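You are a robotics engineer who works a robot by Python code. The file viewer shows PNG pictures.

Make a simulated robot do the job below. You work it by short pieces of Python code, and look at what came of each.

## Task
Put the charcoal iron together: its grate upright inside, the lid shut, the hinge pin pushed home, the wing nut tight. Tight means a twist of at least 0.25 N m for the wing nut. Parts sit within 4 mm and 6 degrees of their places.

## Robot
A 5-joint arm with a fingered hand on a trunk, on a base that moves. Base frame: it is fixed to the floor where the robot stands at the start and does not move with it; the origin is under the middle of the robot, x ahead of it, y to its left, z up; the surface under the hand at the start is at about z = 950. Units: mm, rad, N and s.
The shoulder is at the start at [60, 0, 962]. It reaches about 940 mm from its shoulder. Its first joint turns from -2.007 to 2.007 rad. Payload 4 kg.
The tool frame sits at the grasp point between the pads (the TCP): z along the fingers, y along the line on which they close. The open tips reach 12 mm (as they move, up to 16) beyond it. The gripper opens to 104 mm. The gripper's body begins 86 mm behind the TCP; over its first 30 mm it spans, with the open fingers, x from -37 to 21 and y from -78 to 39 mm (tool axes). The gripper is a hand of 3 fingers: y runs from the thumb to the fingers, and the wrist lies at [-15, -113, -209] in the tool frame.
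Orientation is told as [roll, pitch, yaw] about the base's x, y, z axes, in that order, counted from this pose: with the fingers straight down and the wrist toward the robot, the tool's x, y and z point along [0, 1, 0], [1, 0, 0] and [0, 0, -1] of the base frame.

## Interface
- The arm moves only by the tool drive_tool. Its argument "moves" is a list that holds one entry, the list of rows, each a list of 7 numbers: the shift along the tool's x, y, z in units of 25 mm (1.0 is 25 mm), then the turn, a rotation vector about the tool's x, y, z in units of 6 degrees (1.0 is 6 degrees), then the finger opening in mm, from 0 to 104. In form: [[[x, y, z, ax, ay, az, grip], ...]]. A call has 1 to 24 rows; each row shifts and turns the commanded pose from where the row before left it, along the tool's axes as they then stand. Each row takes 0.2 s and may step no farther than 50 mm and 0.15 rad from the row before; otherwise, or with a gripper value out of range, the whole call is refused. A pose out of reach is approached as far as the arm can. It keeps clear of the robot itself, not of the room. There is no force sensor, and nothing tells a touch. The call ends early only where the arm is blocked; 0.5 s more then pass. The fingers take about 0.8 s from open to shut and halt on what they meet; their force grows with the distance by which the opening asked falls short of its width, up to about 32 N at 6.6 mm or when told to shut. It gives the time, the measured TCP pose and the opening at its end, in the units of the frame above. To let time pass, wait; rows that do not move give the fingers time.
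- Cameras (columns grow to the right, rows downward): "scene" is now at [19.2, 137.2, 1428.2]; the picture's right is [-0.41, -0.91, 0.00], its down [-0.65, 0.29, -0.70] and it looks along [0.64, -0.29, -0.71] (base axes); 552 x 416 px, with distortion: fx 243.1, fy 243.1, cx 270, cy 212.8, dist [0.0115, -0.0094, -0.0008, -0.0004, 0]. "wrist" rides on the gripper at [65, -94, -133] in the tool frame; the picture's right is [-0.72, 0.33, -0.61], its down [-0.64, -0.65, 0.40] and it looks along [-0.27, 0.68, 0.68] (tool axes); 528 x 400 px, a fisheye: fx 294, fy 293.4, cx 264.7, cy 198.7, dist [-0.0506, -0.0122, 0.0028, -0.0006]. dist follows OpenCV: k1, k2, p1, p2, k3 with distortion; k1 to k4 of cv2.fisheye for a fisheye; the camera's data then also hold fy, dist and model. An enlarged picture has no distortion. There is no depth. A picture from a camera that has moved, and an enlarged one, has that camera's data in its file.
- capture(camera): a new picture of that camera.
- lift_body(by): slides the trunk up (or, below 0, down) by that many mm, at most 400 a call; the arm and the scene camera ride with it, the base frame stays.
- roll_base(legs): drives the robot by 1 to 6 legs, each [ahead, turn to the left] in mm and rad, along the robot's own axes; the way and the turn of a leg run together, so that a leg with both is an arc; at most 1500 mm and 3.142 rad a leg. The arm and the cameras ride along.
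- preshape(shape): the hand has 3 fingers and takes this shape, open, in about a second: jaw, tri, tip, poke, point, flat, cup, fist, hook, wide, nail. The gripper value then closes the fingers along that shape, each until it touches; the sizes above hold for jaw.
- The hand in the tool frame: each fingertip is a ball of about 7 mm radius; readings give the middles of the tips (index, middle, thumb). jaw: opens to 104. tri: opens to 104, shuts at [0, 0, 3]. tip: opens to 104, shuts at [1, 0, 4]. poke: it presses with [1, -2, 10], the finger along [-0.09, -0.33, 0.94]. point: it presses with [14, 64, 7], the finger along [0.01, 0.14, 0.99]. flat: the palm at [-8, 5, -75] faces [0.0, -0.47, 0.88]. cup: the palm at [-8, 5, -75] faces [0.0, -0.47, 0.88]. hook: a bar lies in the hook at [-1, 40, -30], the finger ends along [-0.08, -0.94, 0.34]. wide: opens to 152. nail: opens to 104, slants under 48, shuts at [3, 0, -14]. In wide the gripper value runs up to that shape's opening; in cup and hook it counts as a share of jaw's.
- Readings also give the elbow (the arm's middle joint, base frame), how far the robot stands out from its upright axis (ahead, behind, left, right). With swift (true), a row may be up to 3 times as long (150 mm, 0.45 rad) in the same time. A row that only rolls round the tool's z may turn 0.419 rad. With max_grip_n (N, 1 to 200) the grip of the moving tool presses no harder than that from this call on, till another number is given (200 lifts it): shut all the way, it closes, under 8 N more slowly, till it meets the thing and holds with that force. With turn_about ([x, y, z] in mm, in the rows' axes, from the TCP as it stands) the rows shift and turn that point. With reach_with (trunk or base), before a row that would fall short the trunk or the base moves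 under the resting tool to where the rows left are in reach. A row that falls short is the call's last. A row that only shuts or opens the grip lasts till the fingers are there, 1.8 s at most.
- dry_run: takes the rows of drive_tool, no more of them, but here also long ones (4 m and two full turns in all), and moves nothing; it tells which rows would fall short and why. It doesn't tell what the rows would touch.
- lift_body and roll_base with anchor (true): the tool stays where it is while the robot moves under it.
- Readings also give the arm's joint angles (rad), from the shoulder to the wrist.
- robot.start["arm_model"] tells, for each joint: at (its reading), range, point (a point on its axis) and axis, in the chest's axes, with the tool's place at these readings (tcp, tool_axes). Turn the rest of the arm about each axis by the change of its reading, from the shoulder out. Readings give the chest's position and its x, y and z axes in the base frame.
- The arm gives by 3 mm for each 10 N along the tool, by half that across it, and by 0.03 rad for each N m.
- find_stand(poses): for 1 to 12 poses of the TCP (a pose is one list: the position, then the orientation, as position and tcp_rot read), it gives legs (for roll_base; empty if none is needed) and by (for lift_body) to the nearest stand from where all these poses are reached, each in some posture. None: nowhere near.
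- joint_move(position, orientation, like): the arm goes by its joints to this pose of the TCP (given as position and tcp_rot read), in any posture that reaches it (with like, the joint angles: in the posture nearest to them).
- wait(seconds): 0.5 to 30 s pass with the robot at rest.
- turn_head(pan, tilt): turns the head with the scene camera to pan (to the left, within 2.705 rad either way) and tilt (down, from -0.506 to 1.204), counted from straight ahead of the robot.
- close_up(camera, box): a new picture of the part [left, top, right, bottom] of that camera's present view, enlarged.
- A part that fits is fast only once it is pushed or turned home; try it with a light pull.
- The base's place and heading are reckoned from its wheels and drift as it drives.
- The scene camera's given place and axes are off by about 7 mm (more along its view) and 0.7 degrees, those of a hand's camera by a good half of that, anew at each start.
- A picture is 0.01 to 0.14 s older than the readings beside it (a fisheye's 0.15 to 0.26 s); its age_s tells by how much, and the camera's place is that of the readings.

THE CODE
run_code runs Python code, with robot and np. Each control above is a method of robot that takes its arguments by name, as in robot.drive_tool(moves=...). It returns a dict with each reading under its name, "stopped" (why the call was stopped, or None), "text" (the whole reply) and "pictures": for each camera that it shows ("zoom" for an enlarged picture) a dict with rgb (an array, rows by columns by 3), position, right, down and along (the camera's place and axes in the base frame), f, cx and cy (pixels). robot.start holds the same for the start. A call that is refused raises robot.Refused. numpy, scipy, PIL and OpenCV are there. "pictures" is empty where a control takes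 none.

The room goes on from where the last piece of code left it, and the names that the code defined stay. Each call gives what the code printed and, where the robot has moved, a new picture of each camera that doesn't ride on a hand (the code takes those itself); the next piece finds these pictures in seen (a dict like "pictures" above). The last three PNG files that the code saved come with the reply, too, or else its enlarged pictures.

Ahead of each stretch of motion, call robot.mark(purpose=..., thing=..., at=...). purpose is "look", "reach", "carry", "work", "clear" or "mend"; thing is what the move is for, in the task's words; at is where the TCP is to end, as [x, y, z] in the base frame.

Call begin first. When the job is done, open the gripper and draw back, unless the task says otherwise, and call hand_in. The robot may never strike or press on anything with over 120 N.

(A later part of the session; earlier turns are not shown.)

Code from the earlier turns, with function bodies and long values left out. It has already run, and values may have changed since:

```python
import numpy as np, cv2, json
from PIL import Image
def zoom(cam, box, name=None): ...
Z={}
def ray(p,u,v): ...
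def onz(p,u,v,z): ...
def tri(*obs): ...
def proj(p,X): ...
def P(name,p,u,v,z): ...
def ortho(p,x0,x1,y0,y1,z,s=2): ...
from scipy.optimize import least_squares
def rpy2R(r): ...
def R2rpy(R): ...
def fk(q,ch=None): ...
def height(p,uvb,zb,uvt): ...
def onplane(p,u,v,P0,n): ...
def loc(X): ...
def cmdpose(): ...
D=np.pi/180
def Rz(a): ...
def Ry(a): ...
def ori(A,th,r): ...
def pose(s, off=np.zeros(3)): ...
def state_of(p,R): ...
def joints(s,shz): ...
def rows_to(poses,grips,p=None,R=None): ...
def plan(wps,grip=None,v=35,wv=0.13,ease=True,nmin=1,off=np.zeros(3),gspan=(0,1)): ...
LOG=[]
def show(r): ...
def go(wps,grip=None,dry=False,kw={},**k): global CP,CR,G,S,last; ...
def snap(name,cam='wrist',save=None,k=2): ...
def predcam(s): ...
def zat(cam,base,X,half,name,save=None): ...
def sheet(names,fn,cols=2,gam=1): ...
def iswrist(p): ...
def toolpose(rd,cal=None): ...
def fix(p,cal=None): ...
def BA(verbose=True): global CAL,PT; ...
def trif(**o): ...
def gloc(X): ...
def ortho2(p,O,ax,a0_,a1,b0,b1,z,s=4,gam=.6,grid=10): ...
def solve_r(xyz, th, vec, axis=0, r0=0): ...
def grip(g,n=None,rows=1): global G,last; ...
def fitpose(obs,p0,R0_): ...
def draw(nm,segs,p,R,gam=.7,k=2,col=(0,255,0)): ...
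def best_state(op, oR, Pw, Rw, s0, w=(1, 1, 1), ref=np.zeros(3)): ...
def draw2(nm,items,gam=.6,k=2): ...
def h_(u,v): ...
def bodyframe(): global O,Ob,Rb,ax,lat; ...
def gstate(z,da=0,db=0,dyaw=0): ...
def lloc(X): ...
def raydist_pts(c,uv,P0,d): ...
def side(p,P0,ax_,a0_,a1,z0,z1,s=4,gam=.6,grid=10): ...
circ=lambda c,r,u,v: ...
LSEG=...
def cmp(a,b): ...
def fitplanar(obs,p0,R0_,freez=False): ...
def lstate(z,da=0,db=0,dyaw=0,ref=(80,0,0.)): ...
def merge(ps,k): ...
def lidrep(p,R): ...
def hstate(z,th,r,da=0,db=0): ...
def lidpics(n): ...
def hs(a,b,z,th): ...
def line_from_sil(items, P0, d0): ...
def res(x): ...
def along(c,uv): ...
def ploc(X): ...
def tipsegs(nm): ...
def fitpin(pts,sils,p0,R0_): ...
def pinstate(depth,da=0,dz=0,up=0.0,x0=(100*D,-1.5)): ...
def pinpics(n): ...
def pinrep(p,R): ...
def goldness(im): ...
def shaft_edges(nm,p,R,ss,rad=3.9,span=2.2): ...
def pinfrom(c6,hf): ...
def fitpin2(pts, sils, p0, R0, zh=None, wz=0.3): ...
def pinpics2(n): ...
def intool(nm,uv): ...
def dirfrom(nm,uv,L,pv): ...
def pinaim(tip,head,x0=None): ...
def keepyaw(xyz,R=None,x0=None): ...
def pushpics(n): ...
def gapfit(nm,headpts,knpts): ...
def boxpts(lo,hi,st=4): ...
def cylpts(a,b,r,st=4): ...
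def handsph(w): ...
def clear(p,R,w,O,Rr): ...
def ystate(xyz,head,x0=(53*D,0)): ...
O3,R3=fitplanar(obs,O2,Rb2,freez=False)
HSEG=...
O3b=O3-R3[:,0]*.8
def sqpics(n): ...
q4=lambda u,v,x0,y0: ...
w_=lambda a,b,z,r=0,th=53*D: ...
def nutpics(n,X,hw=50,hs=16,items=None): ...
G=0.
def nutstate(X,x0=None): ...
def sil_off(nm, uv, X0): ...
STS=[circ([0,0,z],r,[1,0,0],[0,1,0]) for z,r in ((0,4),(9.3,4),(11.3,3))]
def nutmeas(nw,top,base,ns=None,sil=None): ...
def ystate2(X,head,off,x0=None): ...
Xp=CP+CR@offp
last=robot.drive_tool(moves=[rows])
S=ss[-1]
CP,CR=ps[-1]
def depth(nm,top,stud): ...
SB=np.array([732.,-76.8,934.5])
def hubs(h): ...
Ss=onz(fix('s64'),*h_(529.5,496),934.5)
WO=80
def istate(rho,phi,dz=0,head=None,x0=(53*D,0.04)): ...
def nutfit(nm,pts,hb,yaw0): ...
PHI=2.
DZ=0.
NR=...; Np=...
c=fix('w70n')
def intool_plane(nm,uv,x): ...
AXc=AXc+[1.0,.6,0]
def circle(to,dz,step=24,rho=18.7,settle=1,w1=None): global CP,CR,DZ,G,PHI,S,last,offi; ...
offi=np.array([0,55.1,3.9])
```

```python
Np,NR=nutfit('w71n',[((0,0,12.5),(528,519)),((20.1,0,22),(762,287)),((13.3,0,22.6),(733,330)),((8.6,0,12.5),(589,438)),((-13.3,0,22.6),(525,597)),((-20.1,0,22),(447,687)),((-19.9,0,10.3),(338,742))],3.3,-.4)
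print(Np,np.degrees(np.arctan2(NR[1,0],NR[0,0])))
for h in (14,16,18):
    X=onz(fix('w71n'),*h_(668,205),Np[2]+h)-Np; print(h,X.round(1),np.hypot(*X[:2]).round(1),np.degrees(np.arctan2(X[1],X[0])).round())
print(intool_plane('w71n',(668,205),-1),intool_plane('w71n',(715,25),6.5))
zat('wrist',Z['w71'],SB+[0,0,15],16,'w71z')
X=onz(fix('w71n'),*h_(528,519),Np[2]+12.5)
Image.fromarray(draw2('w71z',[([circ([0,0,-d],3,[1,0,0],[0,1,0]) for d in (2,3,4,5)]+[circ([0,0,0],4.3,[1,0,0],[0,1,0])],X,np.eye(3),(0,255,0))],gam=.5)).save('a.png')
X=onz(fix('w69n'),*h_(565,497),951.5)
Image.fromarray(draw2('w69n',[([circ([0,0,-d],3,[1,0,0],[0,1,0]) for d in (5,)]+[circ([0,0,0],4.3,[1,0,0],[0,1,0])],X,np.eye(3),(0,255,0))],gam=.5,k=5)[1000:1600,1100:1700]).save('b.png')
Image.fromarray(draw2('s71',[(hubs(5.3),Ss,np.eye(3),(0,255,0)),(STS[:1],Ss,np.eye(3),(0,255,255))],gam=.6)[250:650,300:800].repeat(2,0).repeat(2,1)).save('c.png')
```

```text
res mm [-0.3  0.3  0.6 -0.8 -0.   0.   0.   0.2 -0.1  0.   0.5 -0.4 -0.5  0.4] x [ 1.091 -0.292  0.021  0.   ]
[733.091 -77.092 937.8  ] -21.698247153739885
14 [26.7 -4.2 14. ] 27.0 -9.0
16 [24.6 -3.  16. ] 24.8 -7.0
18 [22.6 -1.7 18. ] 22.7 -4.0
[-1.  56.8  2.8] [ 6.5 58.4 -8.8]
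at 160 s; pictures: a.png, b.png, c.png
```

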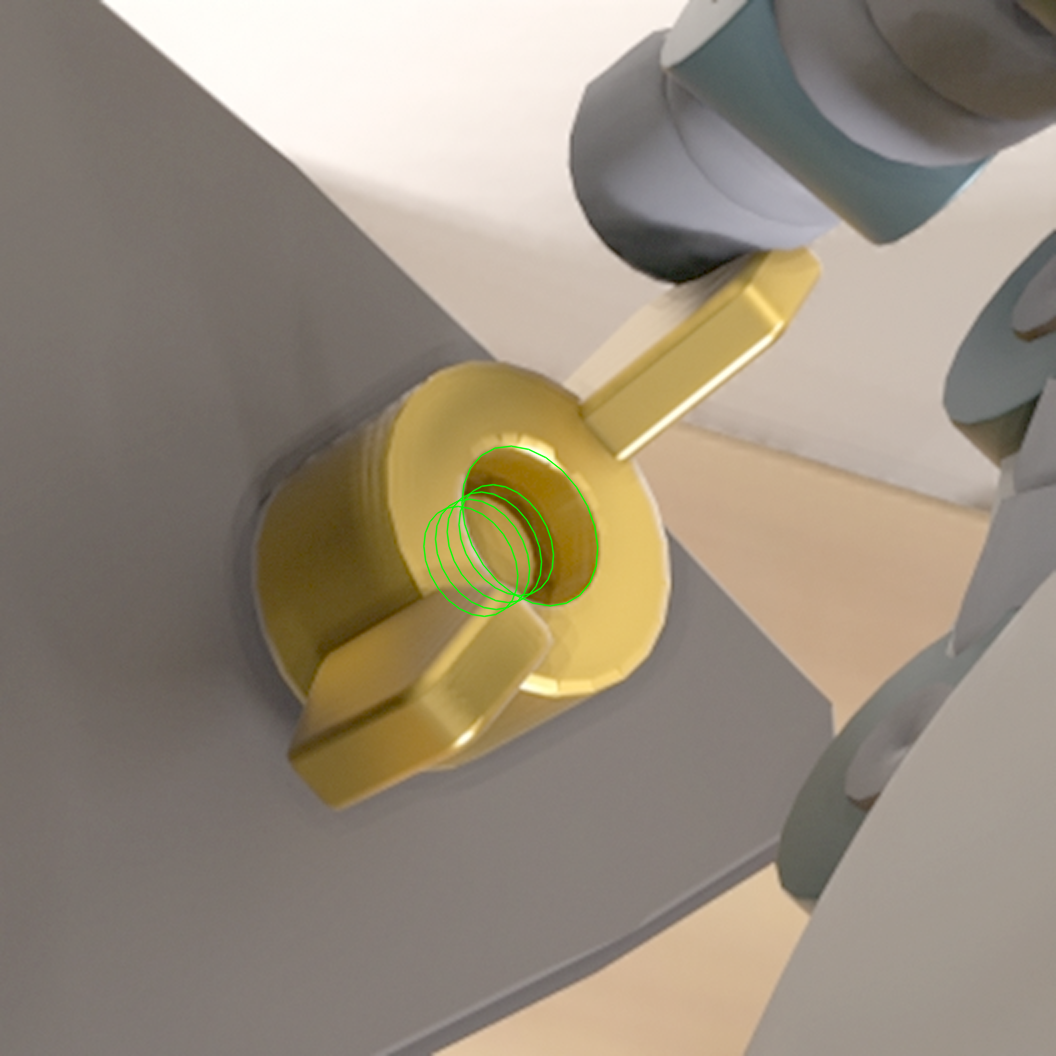

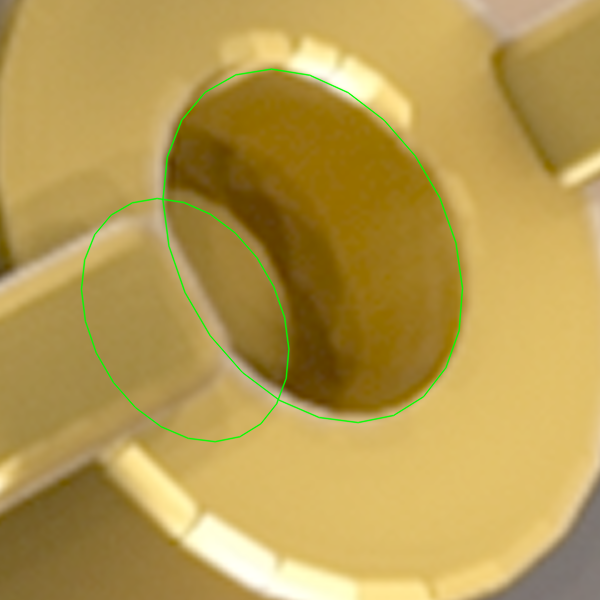

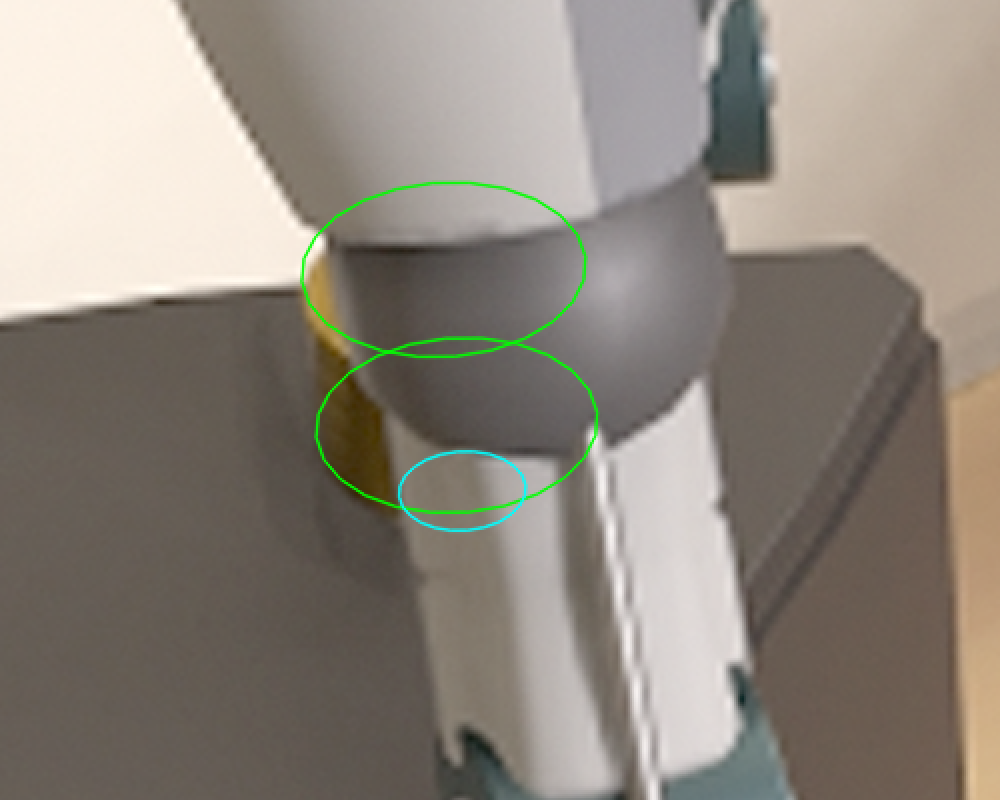

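```python
AXc=Xp+[0,.3,0]; offi=np.array([0,56.6,3.5])
def circle(to,dz,step=24,rho=18.3,settle=1,rho0=None):
    global PHI,DZ,S,CP,CR,last
    n=int(np.ceil((PHI-to)/step))+1; w=np.ones(n); w[0]=w[-1]=.5; u=np.cumsum(w)/w.sum()
    rr=[rho+(0 if rho0 is None else (rho0-rho)*max(0,1-(k+1)/3))-(.6 if k>=n-1 and step>30 else 0) for k in range(n)]
    ss=[istate(r,(PHI+(to-PHI)*t)*D,DZ+(dz-DZ)*t) for t,r in zip(u,rr)]
    robot.mark(purpose='work',thing='wing nut',at=[float(v) for v in ss[-1][:3]])
    ps=[pose(s)[:2] for s in ss+[ss[-1]]*settle]; rows=rows_to(ps,[G]*len(ps)); print(len(rows))
    for i in range(0,len(rows),24):
        last=robot.drive_tool(moves=[rows[i:i+24]]); LOG.append(last)
        if last['stopped']: print('STOPPED',last['text']); return
    S=ss[-1]; CP,CR=ps[-1]; PHI=to; DZ=dz; show(last)
X=CP+CR@offi-AXc; print(X,np.hypot(*X[:2])); DZ=-1.
circle(-1148,-4.2,step=36,rho=18.4,rho0=np.hypot(*X[:2]))
nutpics(72,SB+[0,0,12],40,10)
```

```text
[20.993 -2.575 -0.64 ] 21.15046281466922
24
stopped None t 165.0 pos [687.5, -82.5, 954.1] rot [0.013, -0.006, -0.172] w 99.6 chest [-0.2, 0.9, 1062.1] q [0.155, 0.534, 0.0, 1.648, 0.0, 0.309, 0.019]
  err [1.3 1.5 0.9] [-0.001 -0.006  0.003] tips [[0.2, 58.4, 2.2], [-9.1, -4.8, -47.1], [0.2, -56.3, 3.0]]
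at 166 s; pictures: scene, a.png, b.png
```

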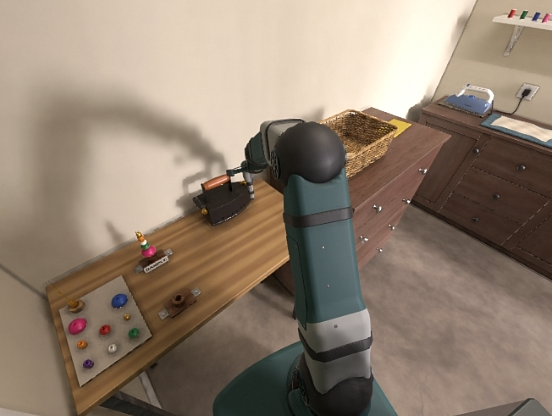

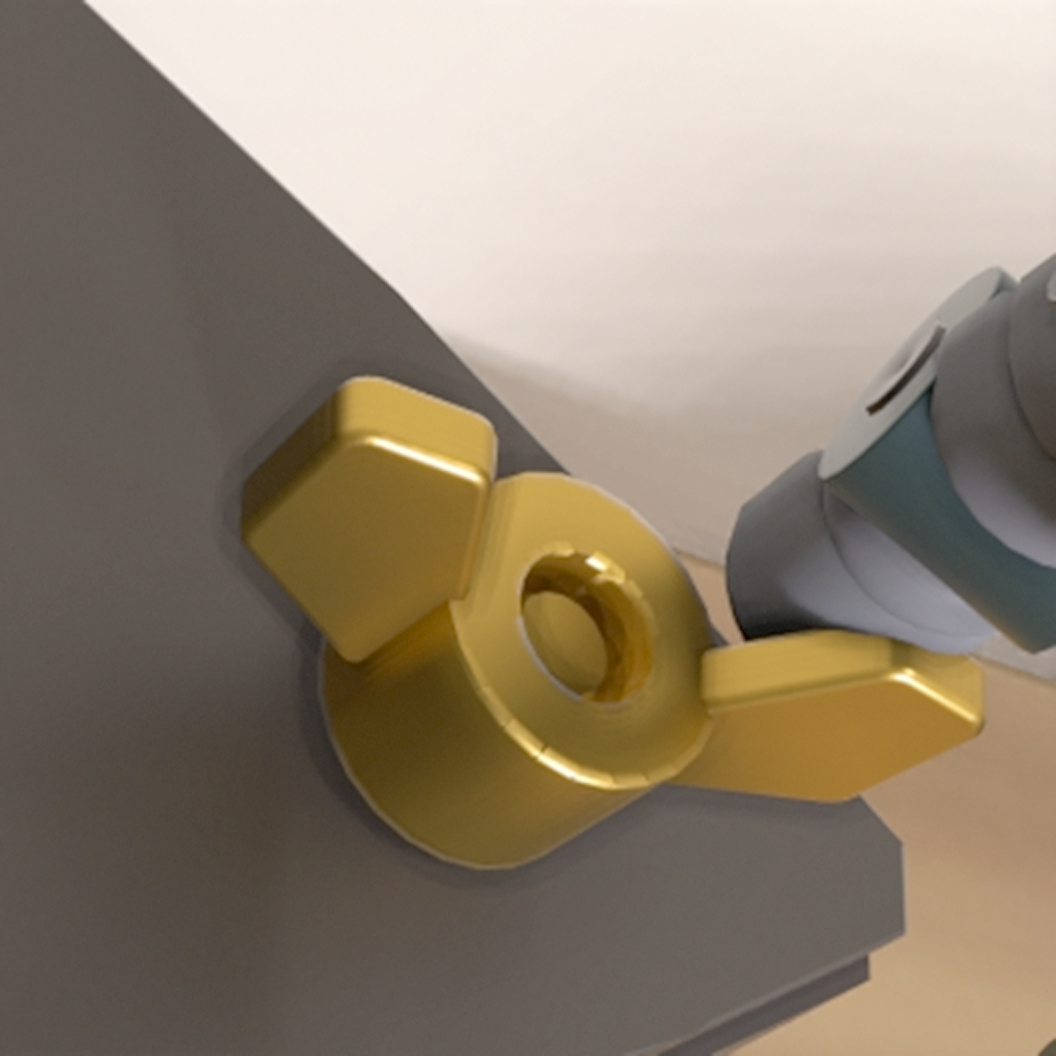

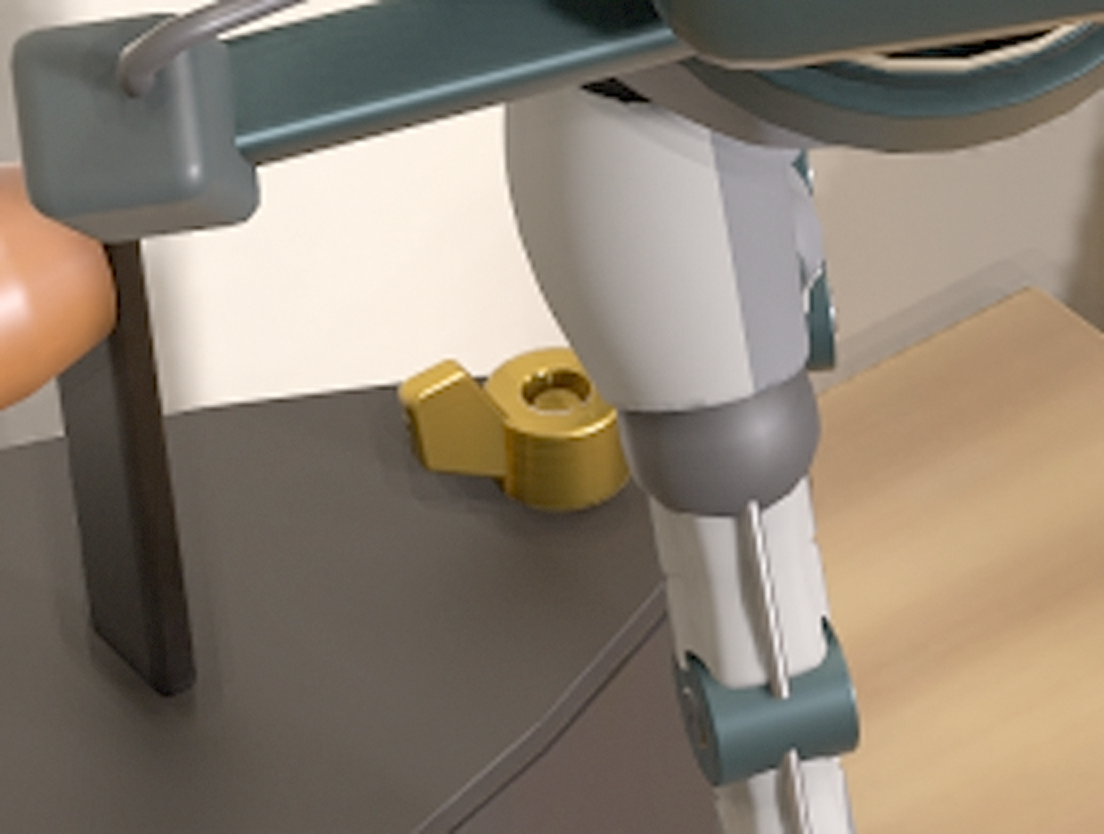

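```python
Np,NR=nutfit('w72n',[((0,0,12.5),(587,627)),((20.1,1.8,22),(975,660)),((20.1,-1.8,22),(980,725)),((13.3,-1.8,22.6),(903,675)),((-13.3,-1.8,22.6),(487,483)),((-20.1,-1.8,22),(362,440)),((-19.9,-1.8,10.3),(243,540))],0,-1.6)
print(Np,np.degrees(np.arctan2(NR[1,0],NR[0,0])))
for h in (14,16,18):
    X=onz(fix('w72n'),*h_(845,565),Np[2]+h)-Np; print(h,X.round(1),np.hypot(*X[:2]).round(1),np.degrees(np.arctan2(X[1],X[0])).round())
zat('wrist',Z['w72'],Np+[0,0,12],16,'w72z')
X=onz(fix('w72n'),*h_(587,627),Np[2]+12.5)
Image.fromarray(draw2('w72z',[([circ([0,0,-d],3,[1,0,0],[0,1,0]) for d in (0,1,2)]+[circ([0,0,0],4.3,[1,0,0],[0,1,0])],X,np.eye(3),(0,255,0))],gam=.5)).save('a.png')
sc=robot.capture(camera='scene')['pictures']['scene']; zat('scene',sc,O3b+R3@[90,0,-10],40,'s72g')
Image.fromarray(draw2('s72g',[(LSEG[:5]+HSEG,O3b,R3,(0,255,0))],gam=.6)).save('b.png')
Image.fromarray(draw2('w72',[],gam=.6)).save('c.png')
```

```text
res mm [-0.3  0.2  0.5  0.2  0.3 -0.2 -0.3 -0.2 -0.   0.1  0.2 -0.1 -0.2  0. ] x [-2.778 -5.398  0.224  0.   ]
[729.222 -82.198 934.5  ] -78.84791564601532
14 [ 13.8 -14.4  14. ] 19.9 -46.0
16 [ 11.8 -13.1  16. ] 17.6 -48.0
18 [  9.8 -11.8  18. ] 15.3 -50.0
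at 166 s; pictures: a.png, b.png, c.png
```

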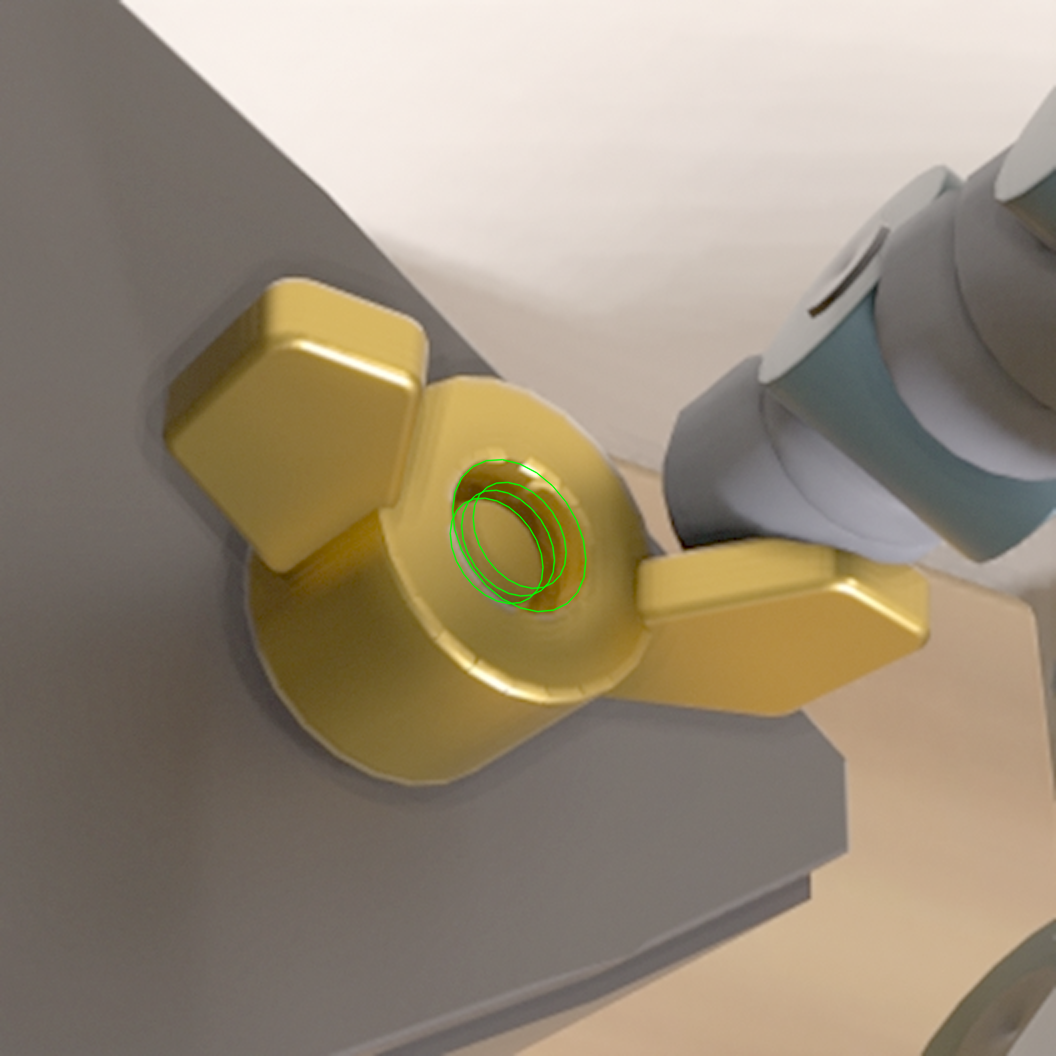

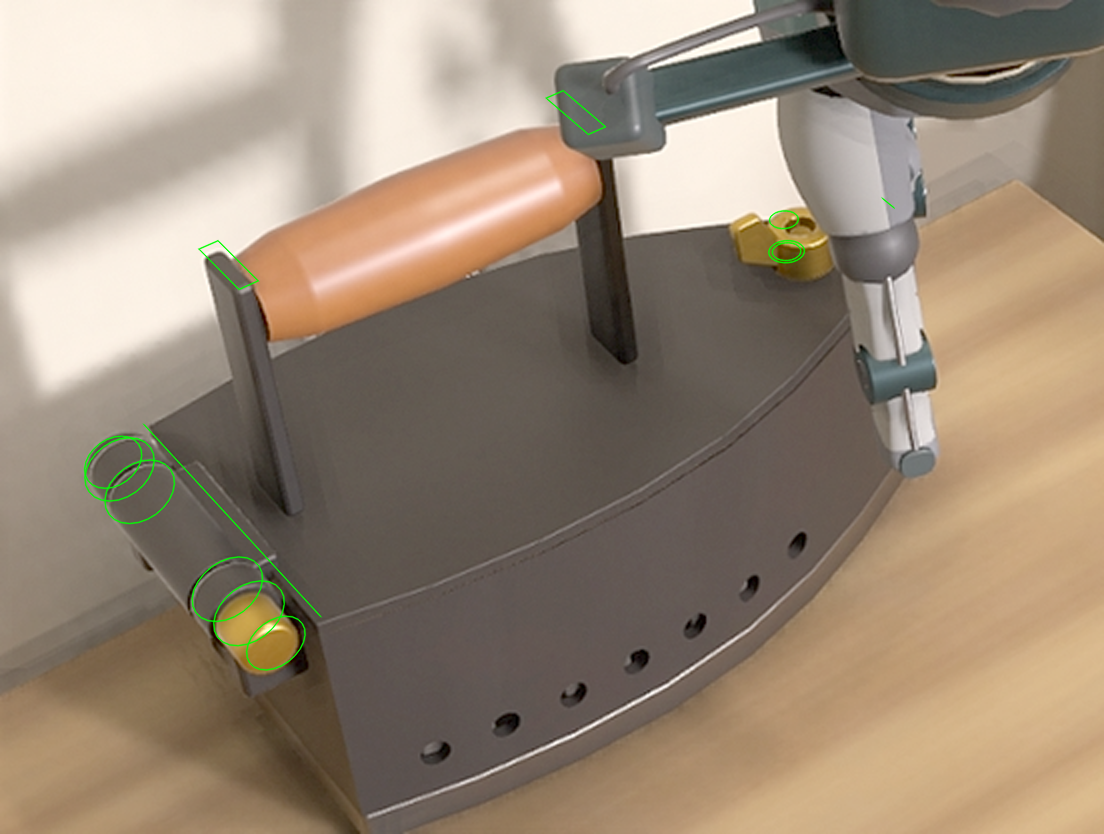

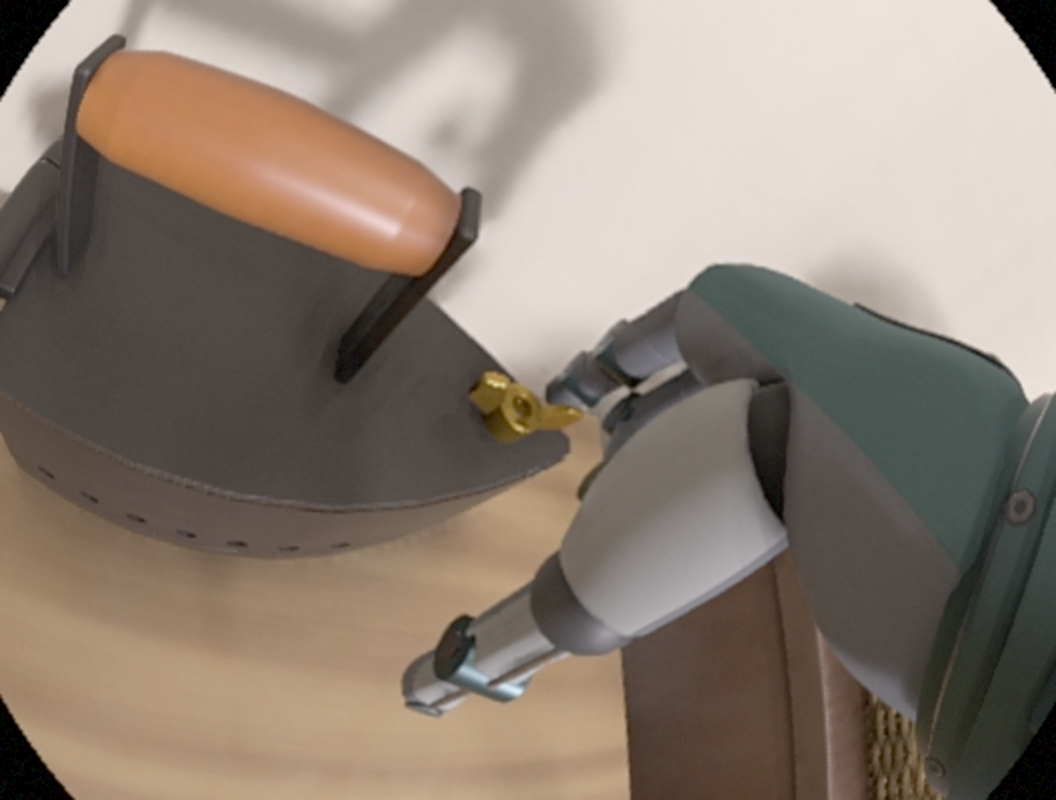

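```python
def lidframe(nm,nose,vert,z=934.5):
    c=fix(nm); A_,B_=onz(c,*h_(*nose),z),onz(c,*h_(*vert),z); u=(B_-A_)/np.linalg.norm(B_-A_); return A_,np.stack([u,np.cross([0,0,1],u),[0,0,1]],1),np.linalg.norm(B_-A_)
A_,F_,L_=lidframe('w64n',(914,612),(320,57)); sl=F_.T@(onz(fix('w64n'),*h_(345,605),934.5)-A_); print(sl,L_)
for nm,nose,vert,top in (('w66n',(888,625),(283,55),(589,493)),('w67n',(893,642),(275,56),(557,508)),('w71n',(791,678),(330,208),(528,519)),('w72n',(902,845),(400,294),(587,627))):
    for z in (934.5,932.5):
        A_,F_,L2_=lidframe(nm,nose,vert,z); Sb=A_+F_@sl*L2_/L_; o,d=ray(fix(nm),*h_(*top)); t=((Sb-o)[:2]@d[:2])/(d[:2]@d[:2]); X=o+d*t
        print(nm,round(L2_,1),'hub top over lid',round((X[2]-z)*L_/L2_,2),'perp',(X-Sb)[:2].round(2),Sb.round(1),np.degrees(np.arctan2(F_[1,0],F_[0,0])).round(1))
# hub's own height, from its outline
X=onz(fix('w72n'),*h_(587,627),947.5)
Image.fromarray(draw2('w72n',[([circ([0,0,-d],8.85,[1,0,0],[0,1,0]) for d in (0,11,12,13)],X,np.eye(3),(0,255,0))],gam=.5)).save('a.png')
```

```text
[27.033 22.287  0.   ] 44.26343270794982
w66n 44.3 hub top over lid 22.92 perp [-0.5  -0.52] [732.3 -76.3 934.5] 73.8
w66n 44.8 hub top over lid 22.92 perp [-0.51 -0.53] [733.3 -77.2 932.5] 73.8
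w67n 44.6 hub top over lid 20.62 perp [-0.19 -0.2 ] [731.6 -76.6 934.5] 73.5
w67n 45.2 hub top over lid 20.62 perp [-0.2  -0.21] [732.6 -77.5 932.5] 73.5
w71n 44.1 hub top over lid 16.23 perp [-0.09 -0.12] [733.4 -77.  934.5] 72.9
w71n 44.7 hub top over lid 16.23 perp [-0.09 -0.12] [734.9 -78.1 932.5] 72.9
w72n 44.7 hub top over lid 14.88 perp [-0.24 -0.4 ] [727.7 -80.7 934.5] 71.1
w72n 45.3 hub top over lid 14.88 perp [-0.24 -0.4 ] [729.3 -81.6 932.5] 71.1
at 166 s; pictures: a.png
```

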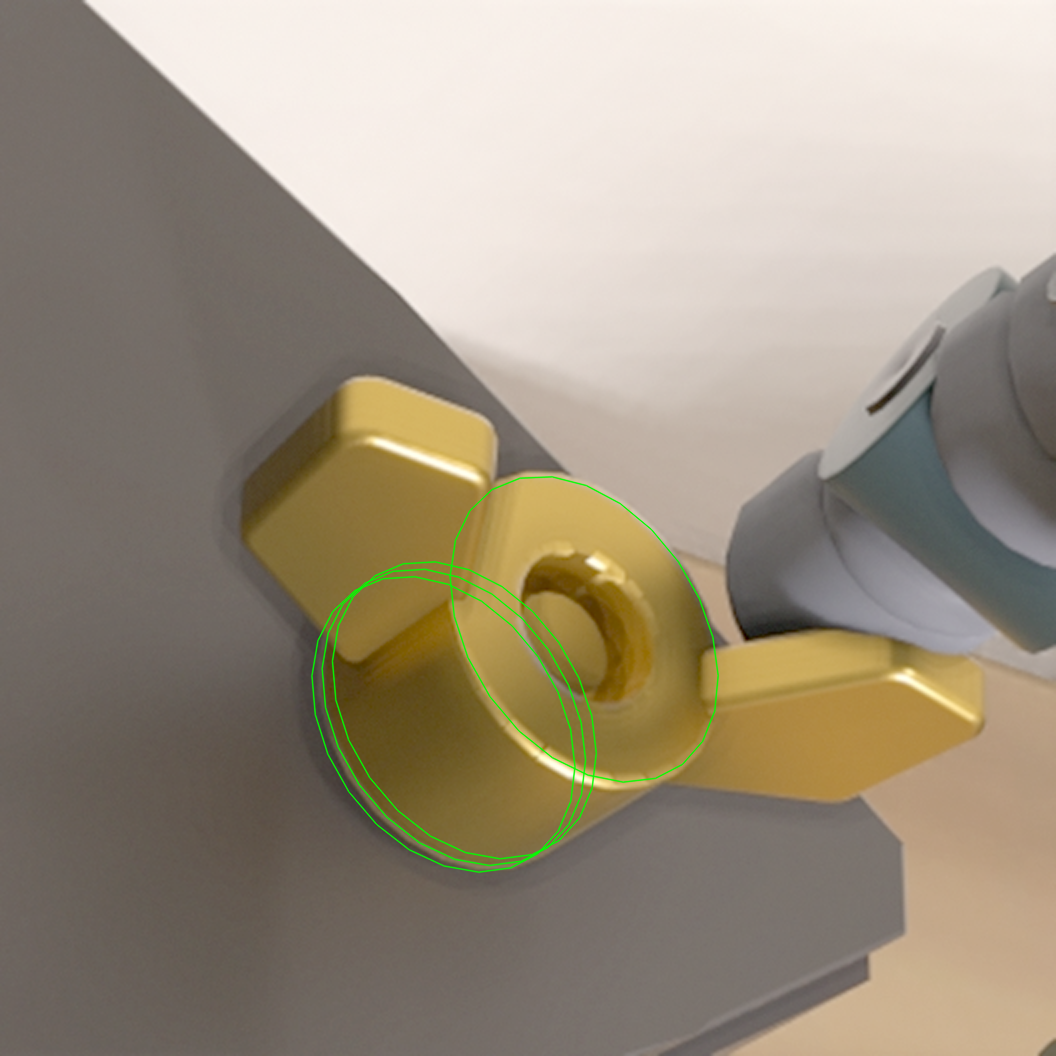

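```python
AXc=AXc+[-4.7,-3.7,0]; X=CP+CR@offi-AXc; PHI=np.degrees(np.arctan2(X[1],X[0])); print(X,PHI)
circle(PHI-60,-4.2,step=13,rho=18.0,rho0=np.hypot(*X[:2]))
nutpics(73,SB+[-4.7,-3.7,12],40,10)
```

```text
[ 11.368 -12.804  -4.2  ] -48.3995369055924
7
stopped None t 167.1 pos [669.6, -88.5, 954.3] rot [0.005, -0.002, -0.175] w 91.4 chest [-0.3, 0.5, 1062.0] q [0.169, 0.496, 0.0, 1.712, 0.0, 0.284, 0.009]
  err [ 0.4 -0.2  1.1] [-0.    -0.002  0.   ] tips [[0.1, 45.3, 4.8], [-9.1, -4.8, -47.1], [0.2, -56.3, 3.0]]
at 167 s; pictures: scene, a.png, b.png
```

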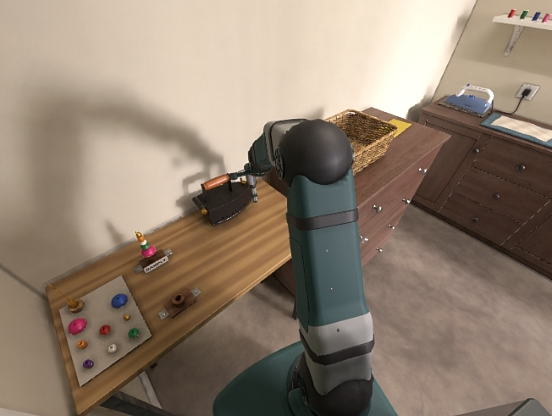

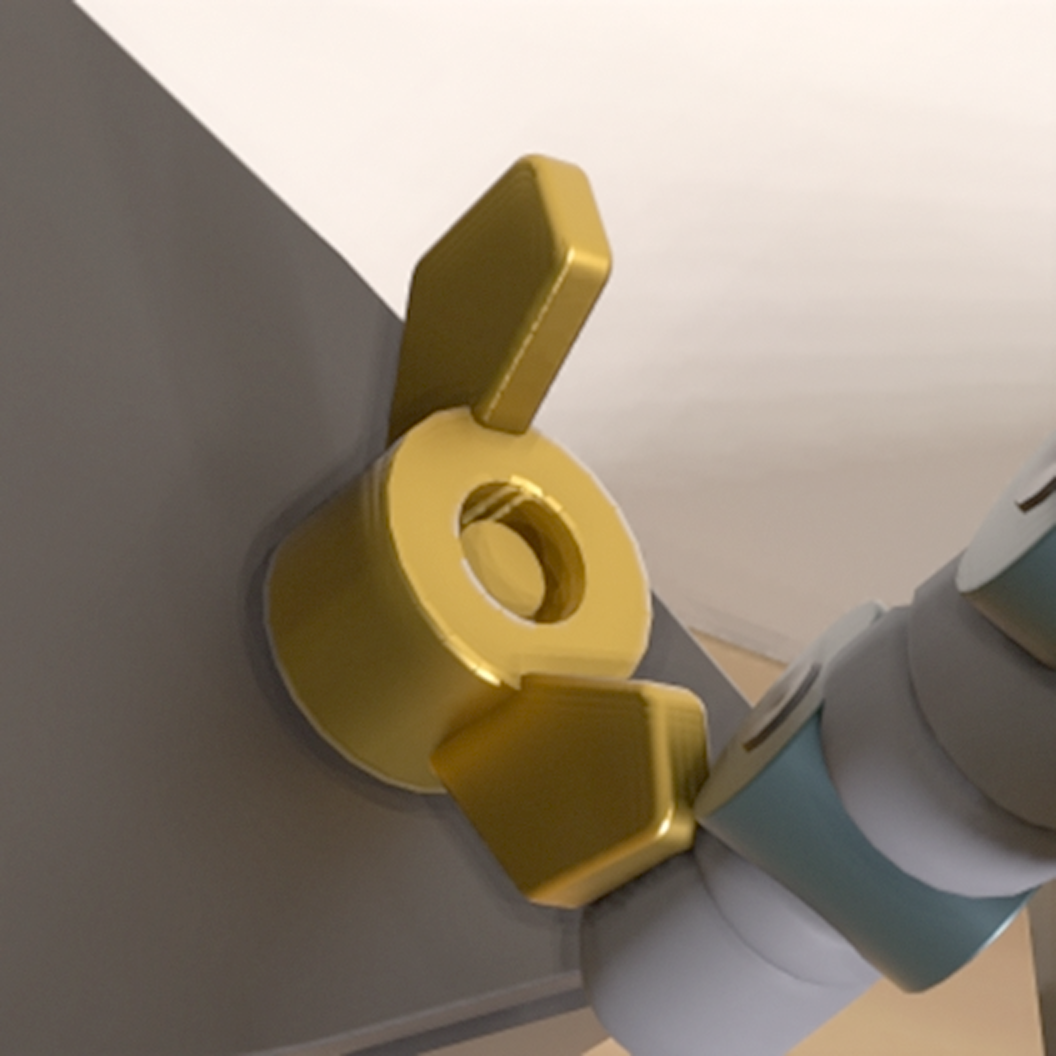

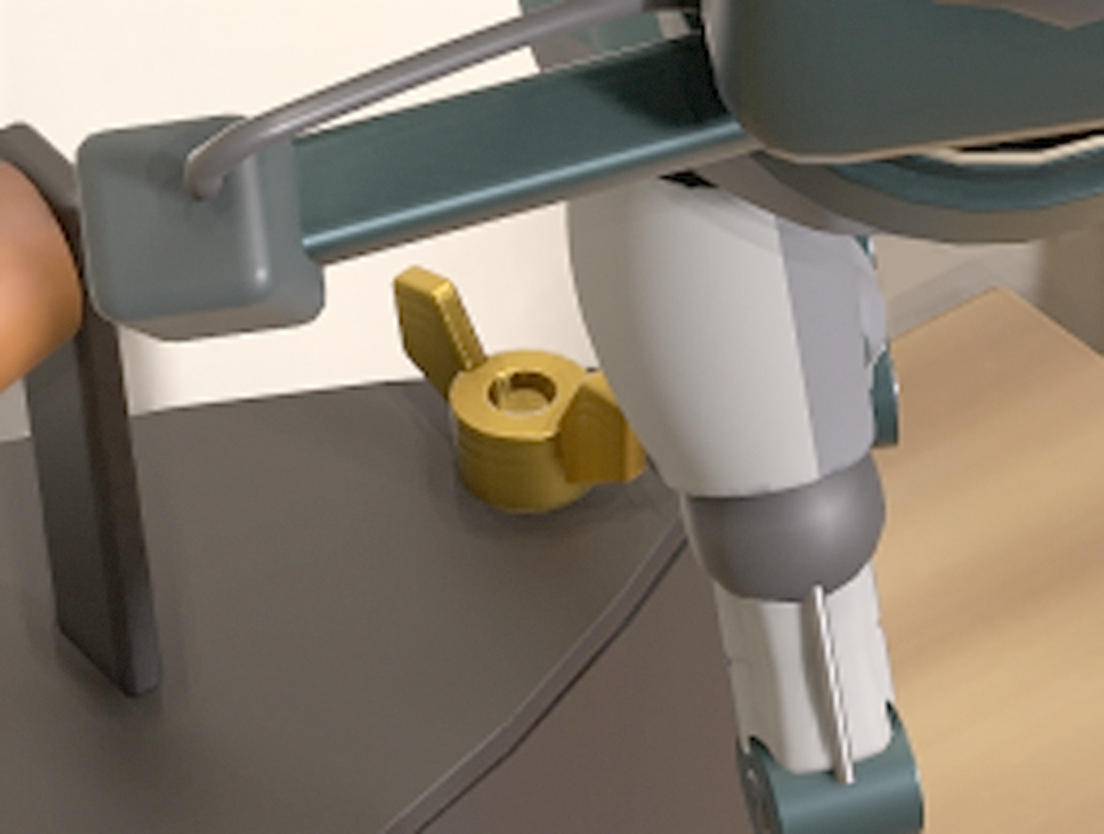

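```python
print(last['text'])
Np,NR=nutfit('w73n',[((0,0,12.5),(520,552)),((20.1,0,22),(552,160)),((13.3,0,22.6),(590,262)),((8.6,0,12.5),(498,427)),((-13.3,1.8,22.6),(645,690)),((-20.1,1.8,22),(663,835)),((-19.9,1.8,10.3),(530,897))],1.5,.35)
print(Np,np.degrees(np.arctan2(NR[1,0],NR[0,0])))
zat('wrist',Z['w73'],Np+[-10,-8,15],50,'w73b'); Image.fromarray(draw2('w73b',[tipsegs('w73b')],gam=.6)).save('a.png')
pt,Rt=toolpose(last); X=pt+Rt@np.array(last['fingertips'][0])-Np; print(X.round(1),np.hypot(*X[:2]),np.degrees(np.arctan2(X[1],X[0])))
print(intool_plane('w73n',(780,710),6.5))
for r in LOG[-7:]: print(r['time'],r['width'],r['fingertips'])
```

```text
time: 167.1
position: [669.6, -88.5, 954.3]
tcp_rot: [0.005, -0.002, -0.175]
width: 91.4
shape: tip
fingertips: [[0.1, 45.3, 4.8], [-9.1, -4.8, -47.1], [0.2, -56.3, 3.0]]
joint angles: [0.169, 0.496, 0.0, 1.712, 0.0, 0.284, 0.009]
elbow: [253.5, -31.5, 1344.5]
joints allow a turn about the tool's z of: [0.0, 0.0]
trunk travel left (down, up): [-575.0, 415.0]
robot x, y, heading: [0.3, -0.6, -0.003]
stands out: [724.0, 286.0, 326.0, 326.0]
chest position: [-0.3, 0.5, 1062.0]
chest axes: [[1.0, -0.0002, -0.0002], [0.0002, 1.0, 0.0001], [0.0002, -0.0001, 1.0]]
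head pan, tilt: [-0.424, 0.791]
res mm [-0.2  0.5  0.6 -0.2 -0.  -0.3 -0.4 -0.2  0.3  0.3  0.2 -0.7 -0.3  0.7] x [-6.898 -3.397  0.105  0.   ]
[725.102 -80.197 936.   ] 26.044714447416357
[-10.9 -16.1  13.6] 19.396349438660216 -124.05830501123955
[ 6.5 42.5 -8.3]
150.8 36.0 [[-0.3, 24.2, 4.1], [-9.2, -2.6, -58.9], [0.7, -27.8, 2.9]]
152.1 82.9 [[-0.4, 47.5, 4.5], [-8.7, -4.3, -48.3], [0.1, -48.0, 3.1]]
154.0 82.9 [[-0.4, 47.5, 4.5], [-9.1, -4.8, -47.1], [0.1, -48.0, 3.1]]
156.4 79.9 [[0.0, 43.9, 4.7], [-9.1, -4.8, -47.1], [0.1, -48.0, 3.1]]
159.3 93.1 [[-0.3, 60.9, 2.4], [-9.1, -4.8, -47.1], [0.2, -56.3, 3.0]]
165.0 99.6 [[0.2, 58.4, 2.2], [-9.1, -4.8, -47.1], [0.2, -56.3, 3.0]]
167.1 91.4 [[0.1, 45.3, 4.8], [-9.1, -4.8, -47.1], [0.2, -56.3, 3.0]]
at 167 s; pictures: a.png
```

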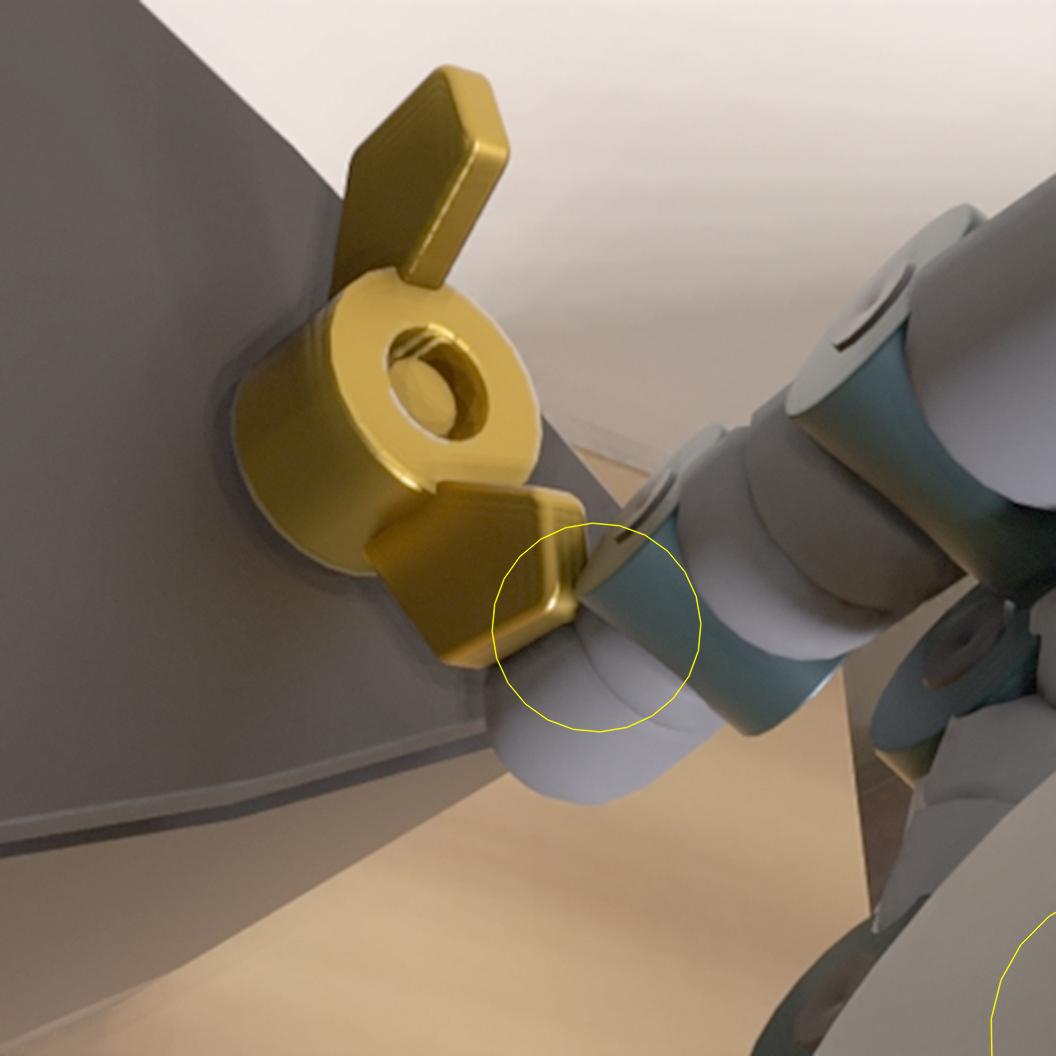

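```python
Image.fromarray(draw2('s60s',[([circ([0,0,z],r,[1,0,0],[0,1,0]) for z,r in ((0,4),(11.3,3),(13,3))],Ss,np.eye(3),(0,255,0))],gam=.6,k=6)[900:1500,1300:1900]).save('a.png')
def scene_frame(nm,post,near,far,x0=(0,0,0)):
    c=fix(nm); return [onz(c,*h_(*u),934.5)[:2] for u in post],[onz(c,*h_(*u),934.5)[:2] for u in near],[onz(c,*h_(*u),934.5)[:2] for u in far]
P0_,N0_,F0_=scene_frame('s64',[(66,652),(145,714),(170,707)],[(413,833),(520,738),(625,610),(757,403)],[(0,463),(150,434),(380,398),(730,373)])
P1_,N1_,F1_=scene_frame('s73',[(60,628),(135,695),(158,687)],[(383,833),(505,727),(620,605),(682,520)],[(0,440),(135,415),(340,387),(590,369)])
def dpoly(q,Pn):
    ds=[]
    for a,b in zip(Pn,Pn[1:]):
        t=np.clip((q-a)@(b-a)/((b-a)@(b-a)),-.3,1.3); n=np.array([-(b-a)[1],(b-a)[0]])/np.linalg.norm(b-a); ds.append((np.linalg.norm(q-a-t*(b-a)),(q-a)@n))
    return min(ds)[1]
def T_(x,q): return Rz(x[2])[:2,:2].T@(q-Ss[:2]-x[:2])+Ss[:2]
s=least_squares(lambda x: np.r_[np.concatenate([T_(x,a)-b for a,b in zip(P1_,P0_)]),[dpoly(T_(x,q),N0_) for q in N1_],[dpoly(T_(x,q),F0_) for q in F1_]],[0,0,0],x_scale=[1,1,.01]); print(s.x,s.fun.round(1))
Sn=Ss+[*s.x[:2],0]
o,d=ray(fix('s73'),*h_(522,393)); t=((Sn-o)[:2]@d[:2])/(d[:2]@d[:2]); X=o+d*t; print('hub top over lid',X[2]-934.5,(X-Sn)[:2])
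Image.fromarray(draw2('s73',[(hubs(1.5),Sn,np.eye(3),(0,255,0))],gam=.6,k=4)[600:1200,750:1350]).save('b.png')
```

```text
[-5.133 -2.881 -0.038] [ 0.3  0.  -0.2  0.2  0.1  0.4 -0.2  0.4 -0.2 -0.6 -0.3 -0.   0.1  0.5]
hub top over lid 14.3820393146392 [0.098 0.322]
at 167 s; pictures: a.png, b.png
```

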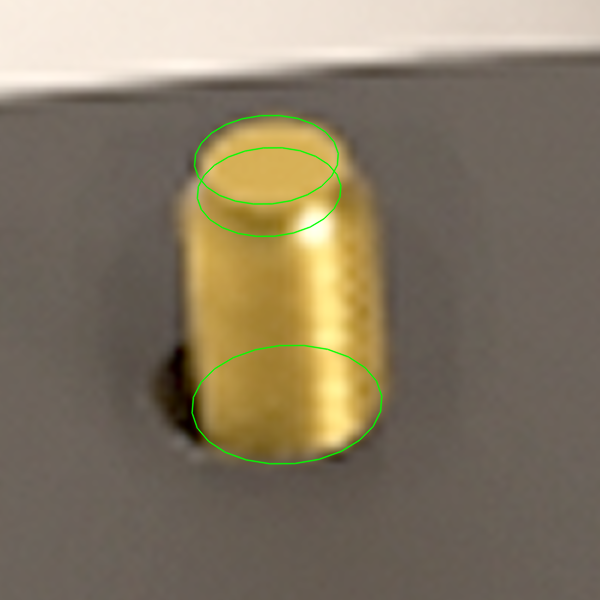

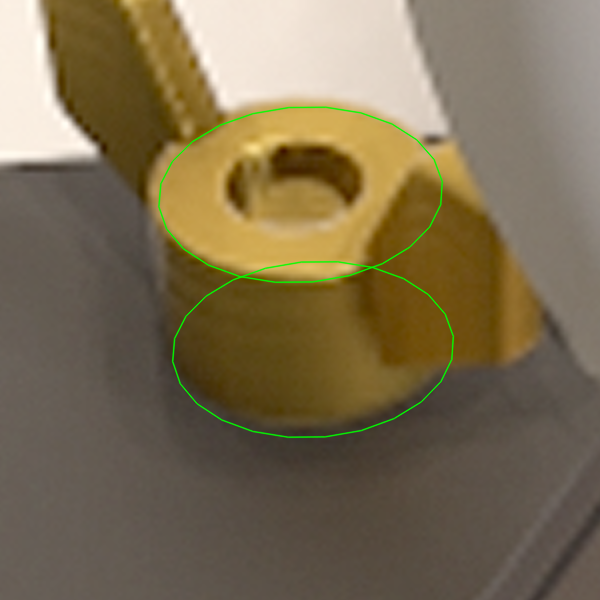

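```python
X=Sn+[0,0,12]
nutpics(74,X,70,30)
sc=robot.capture(camera='scene')['pictures']['scene']
Image.fromarray(sc['rgb']).resize((1104,832)).save('c.png')
```

```text
at 167 s; pictures: a.png, b.png, c.png
```

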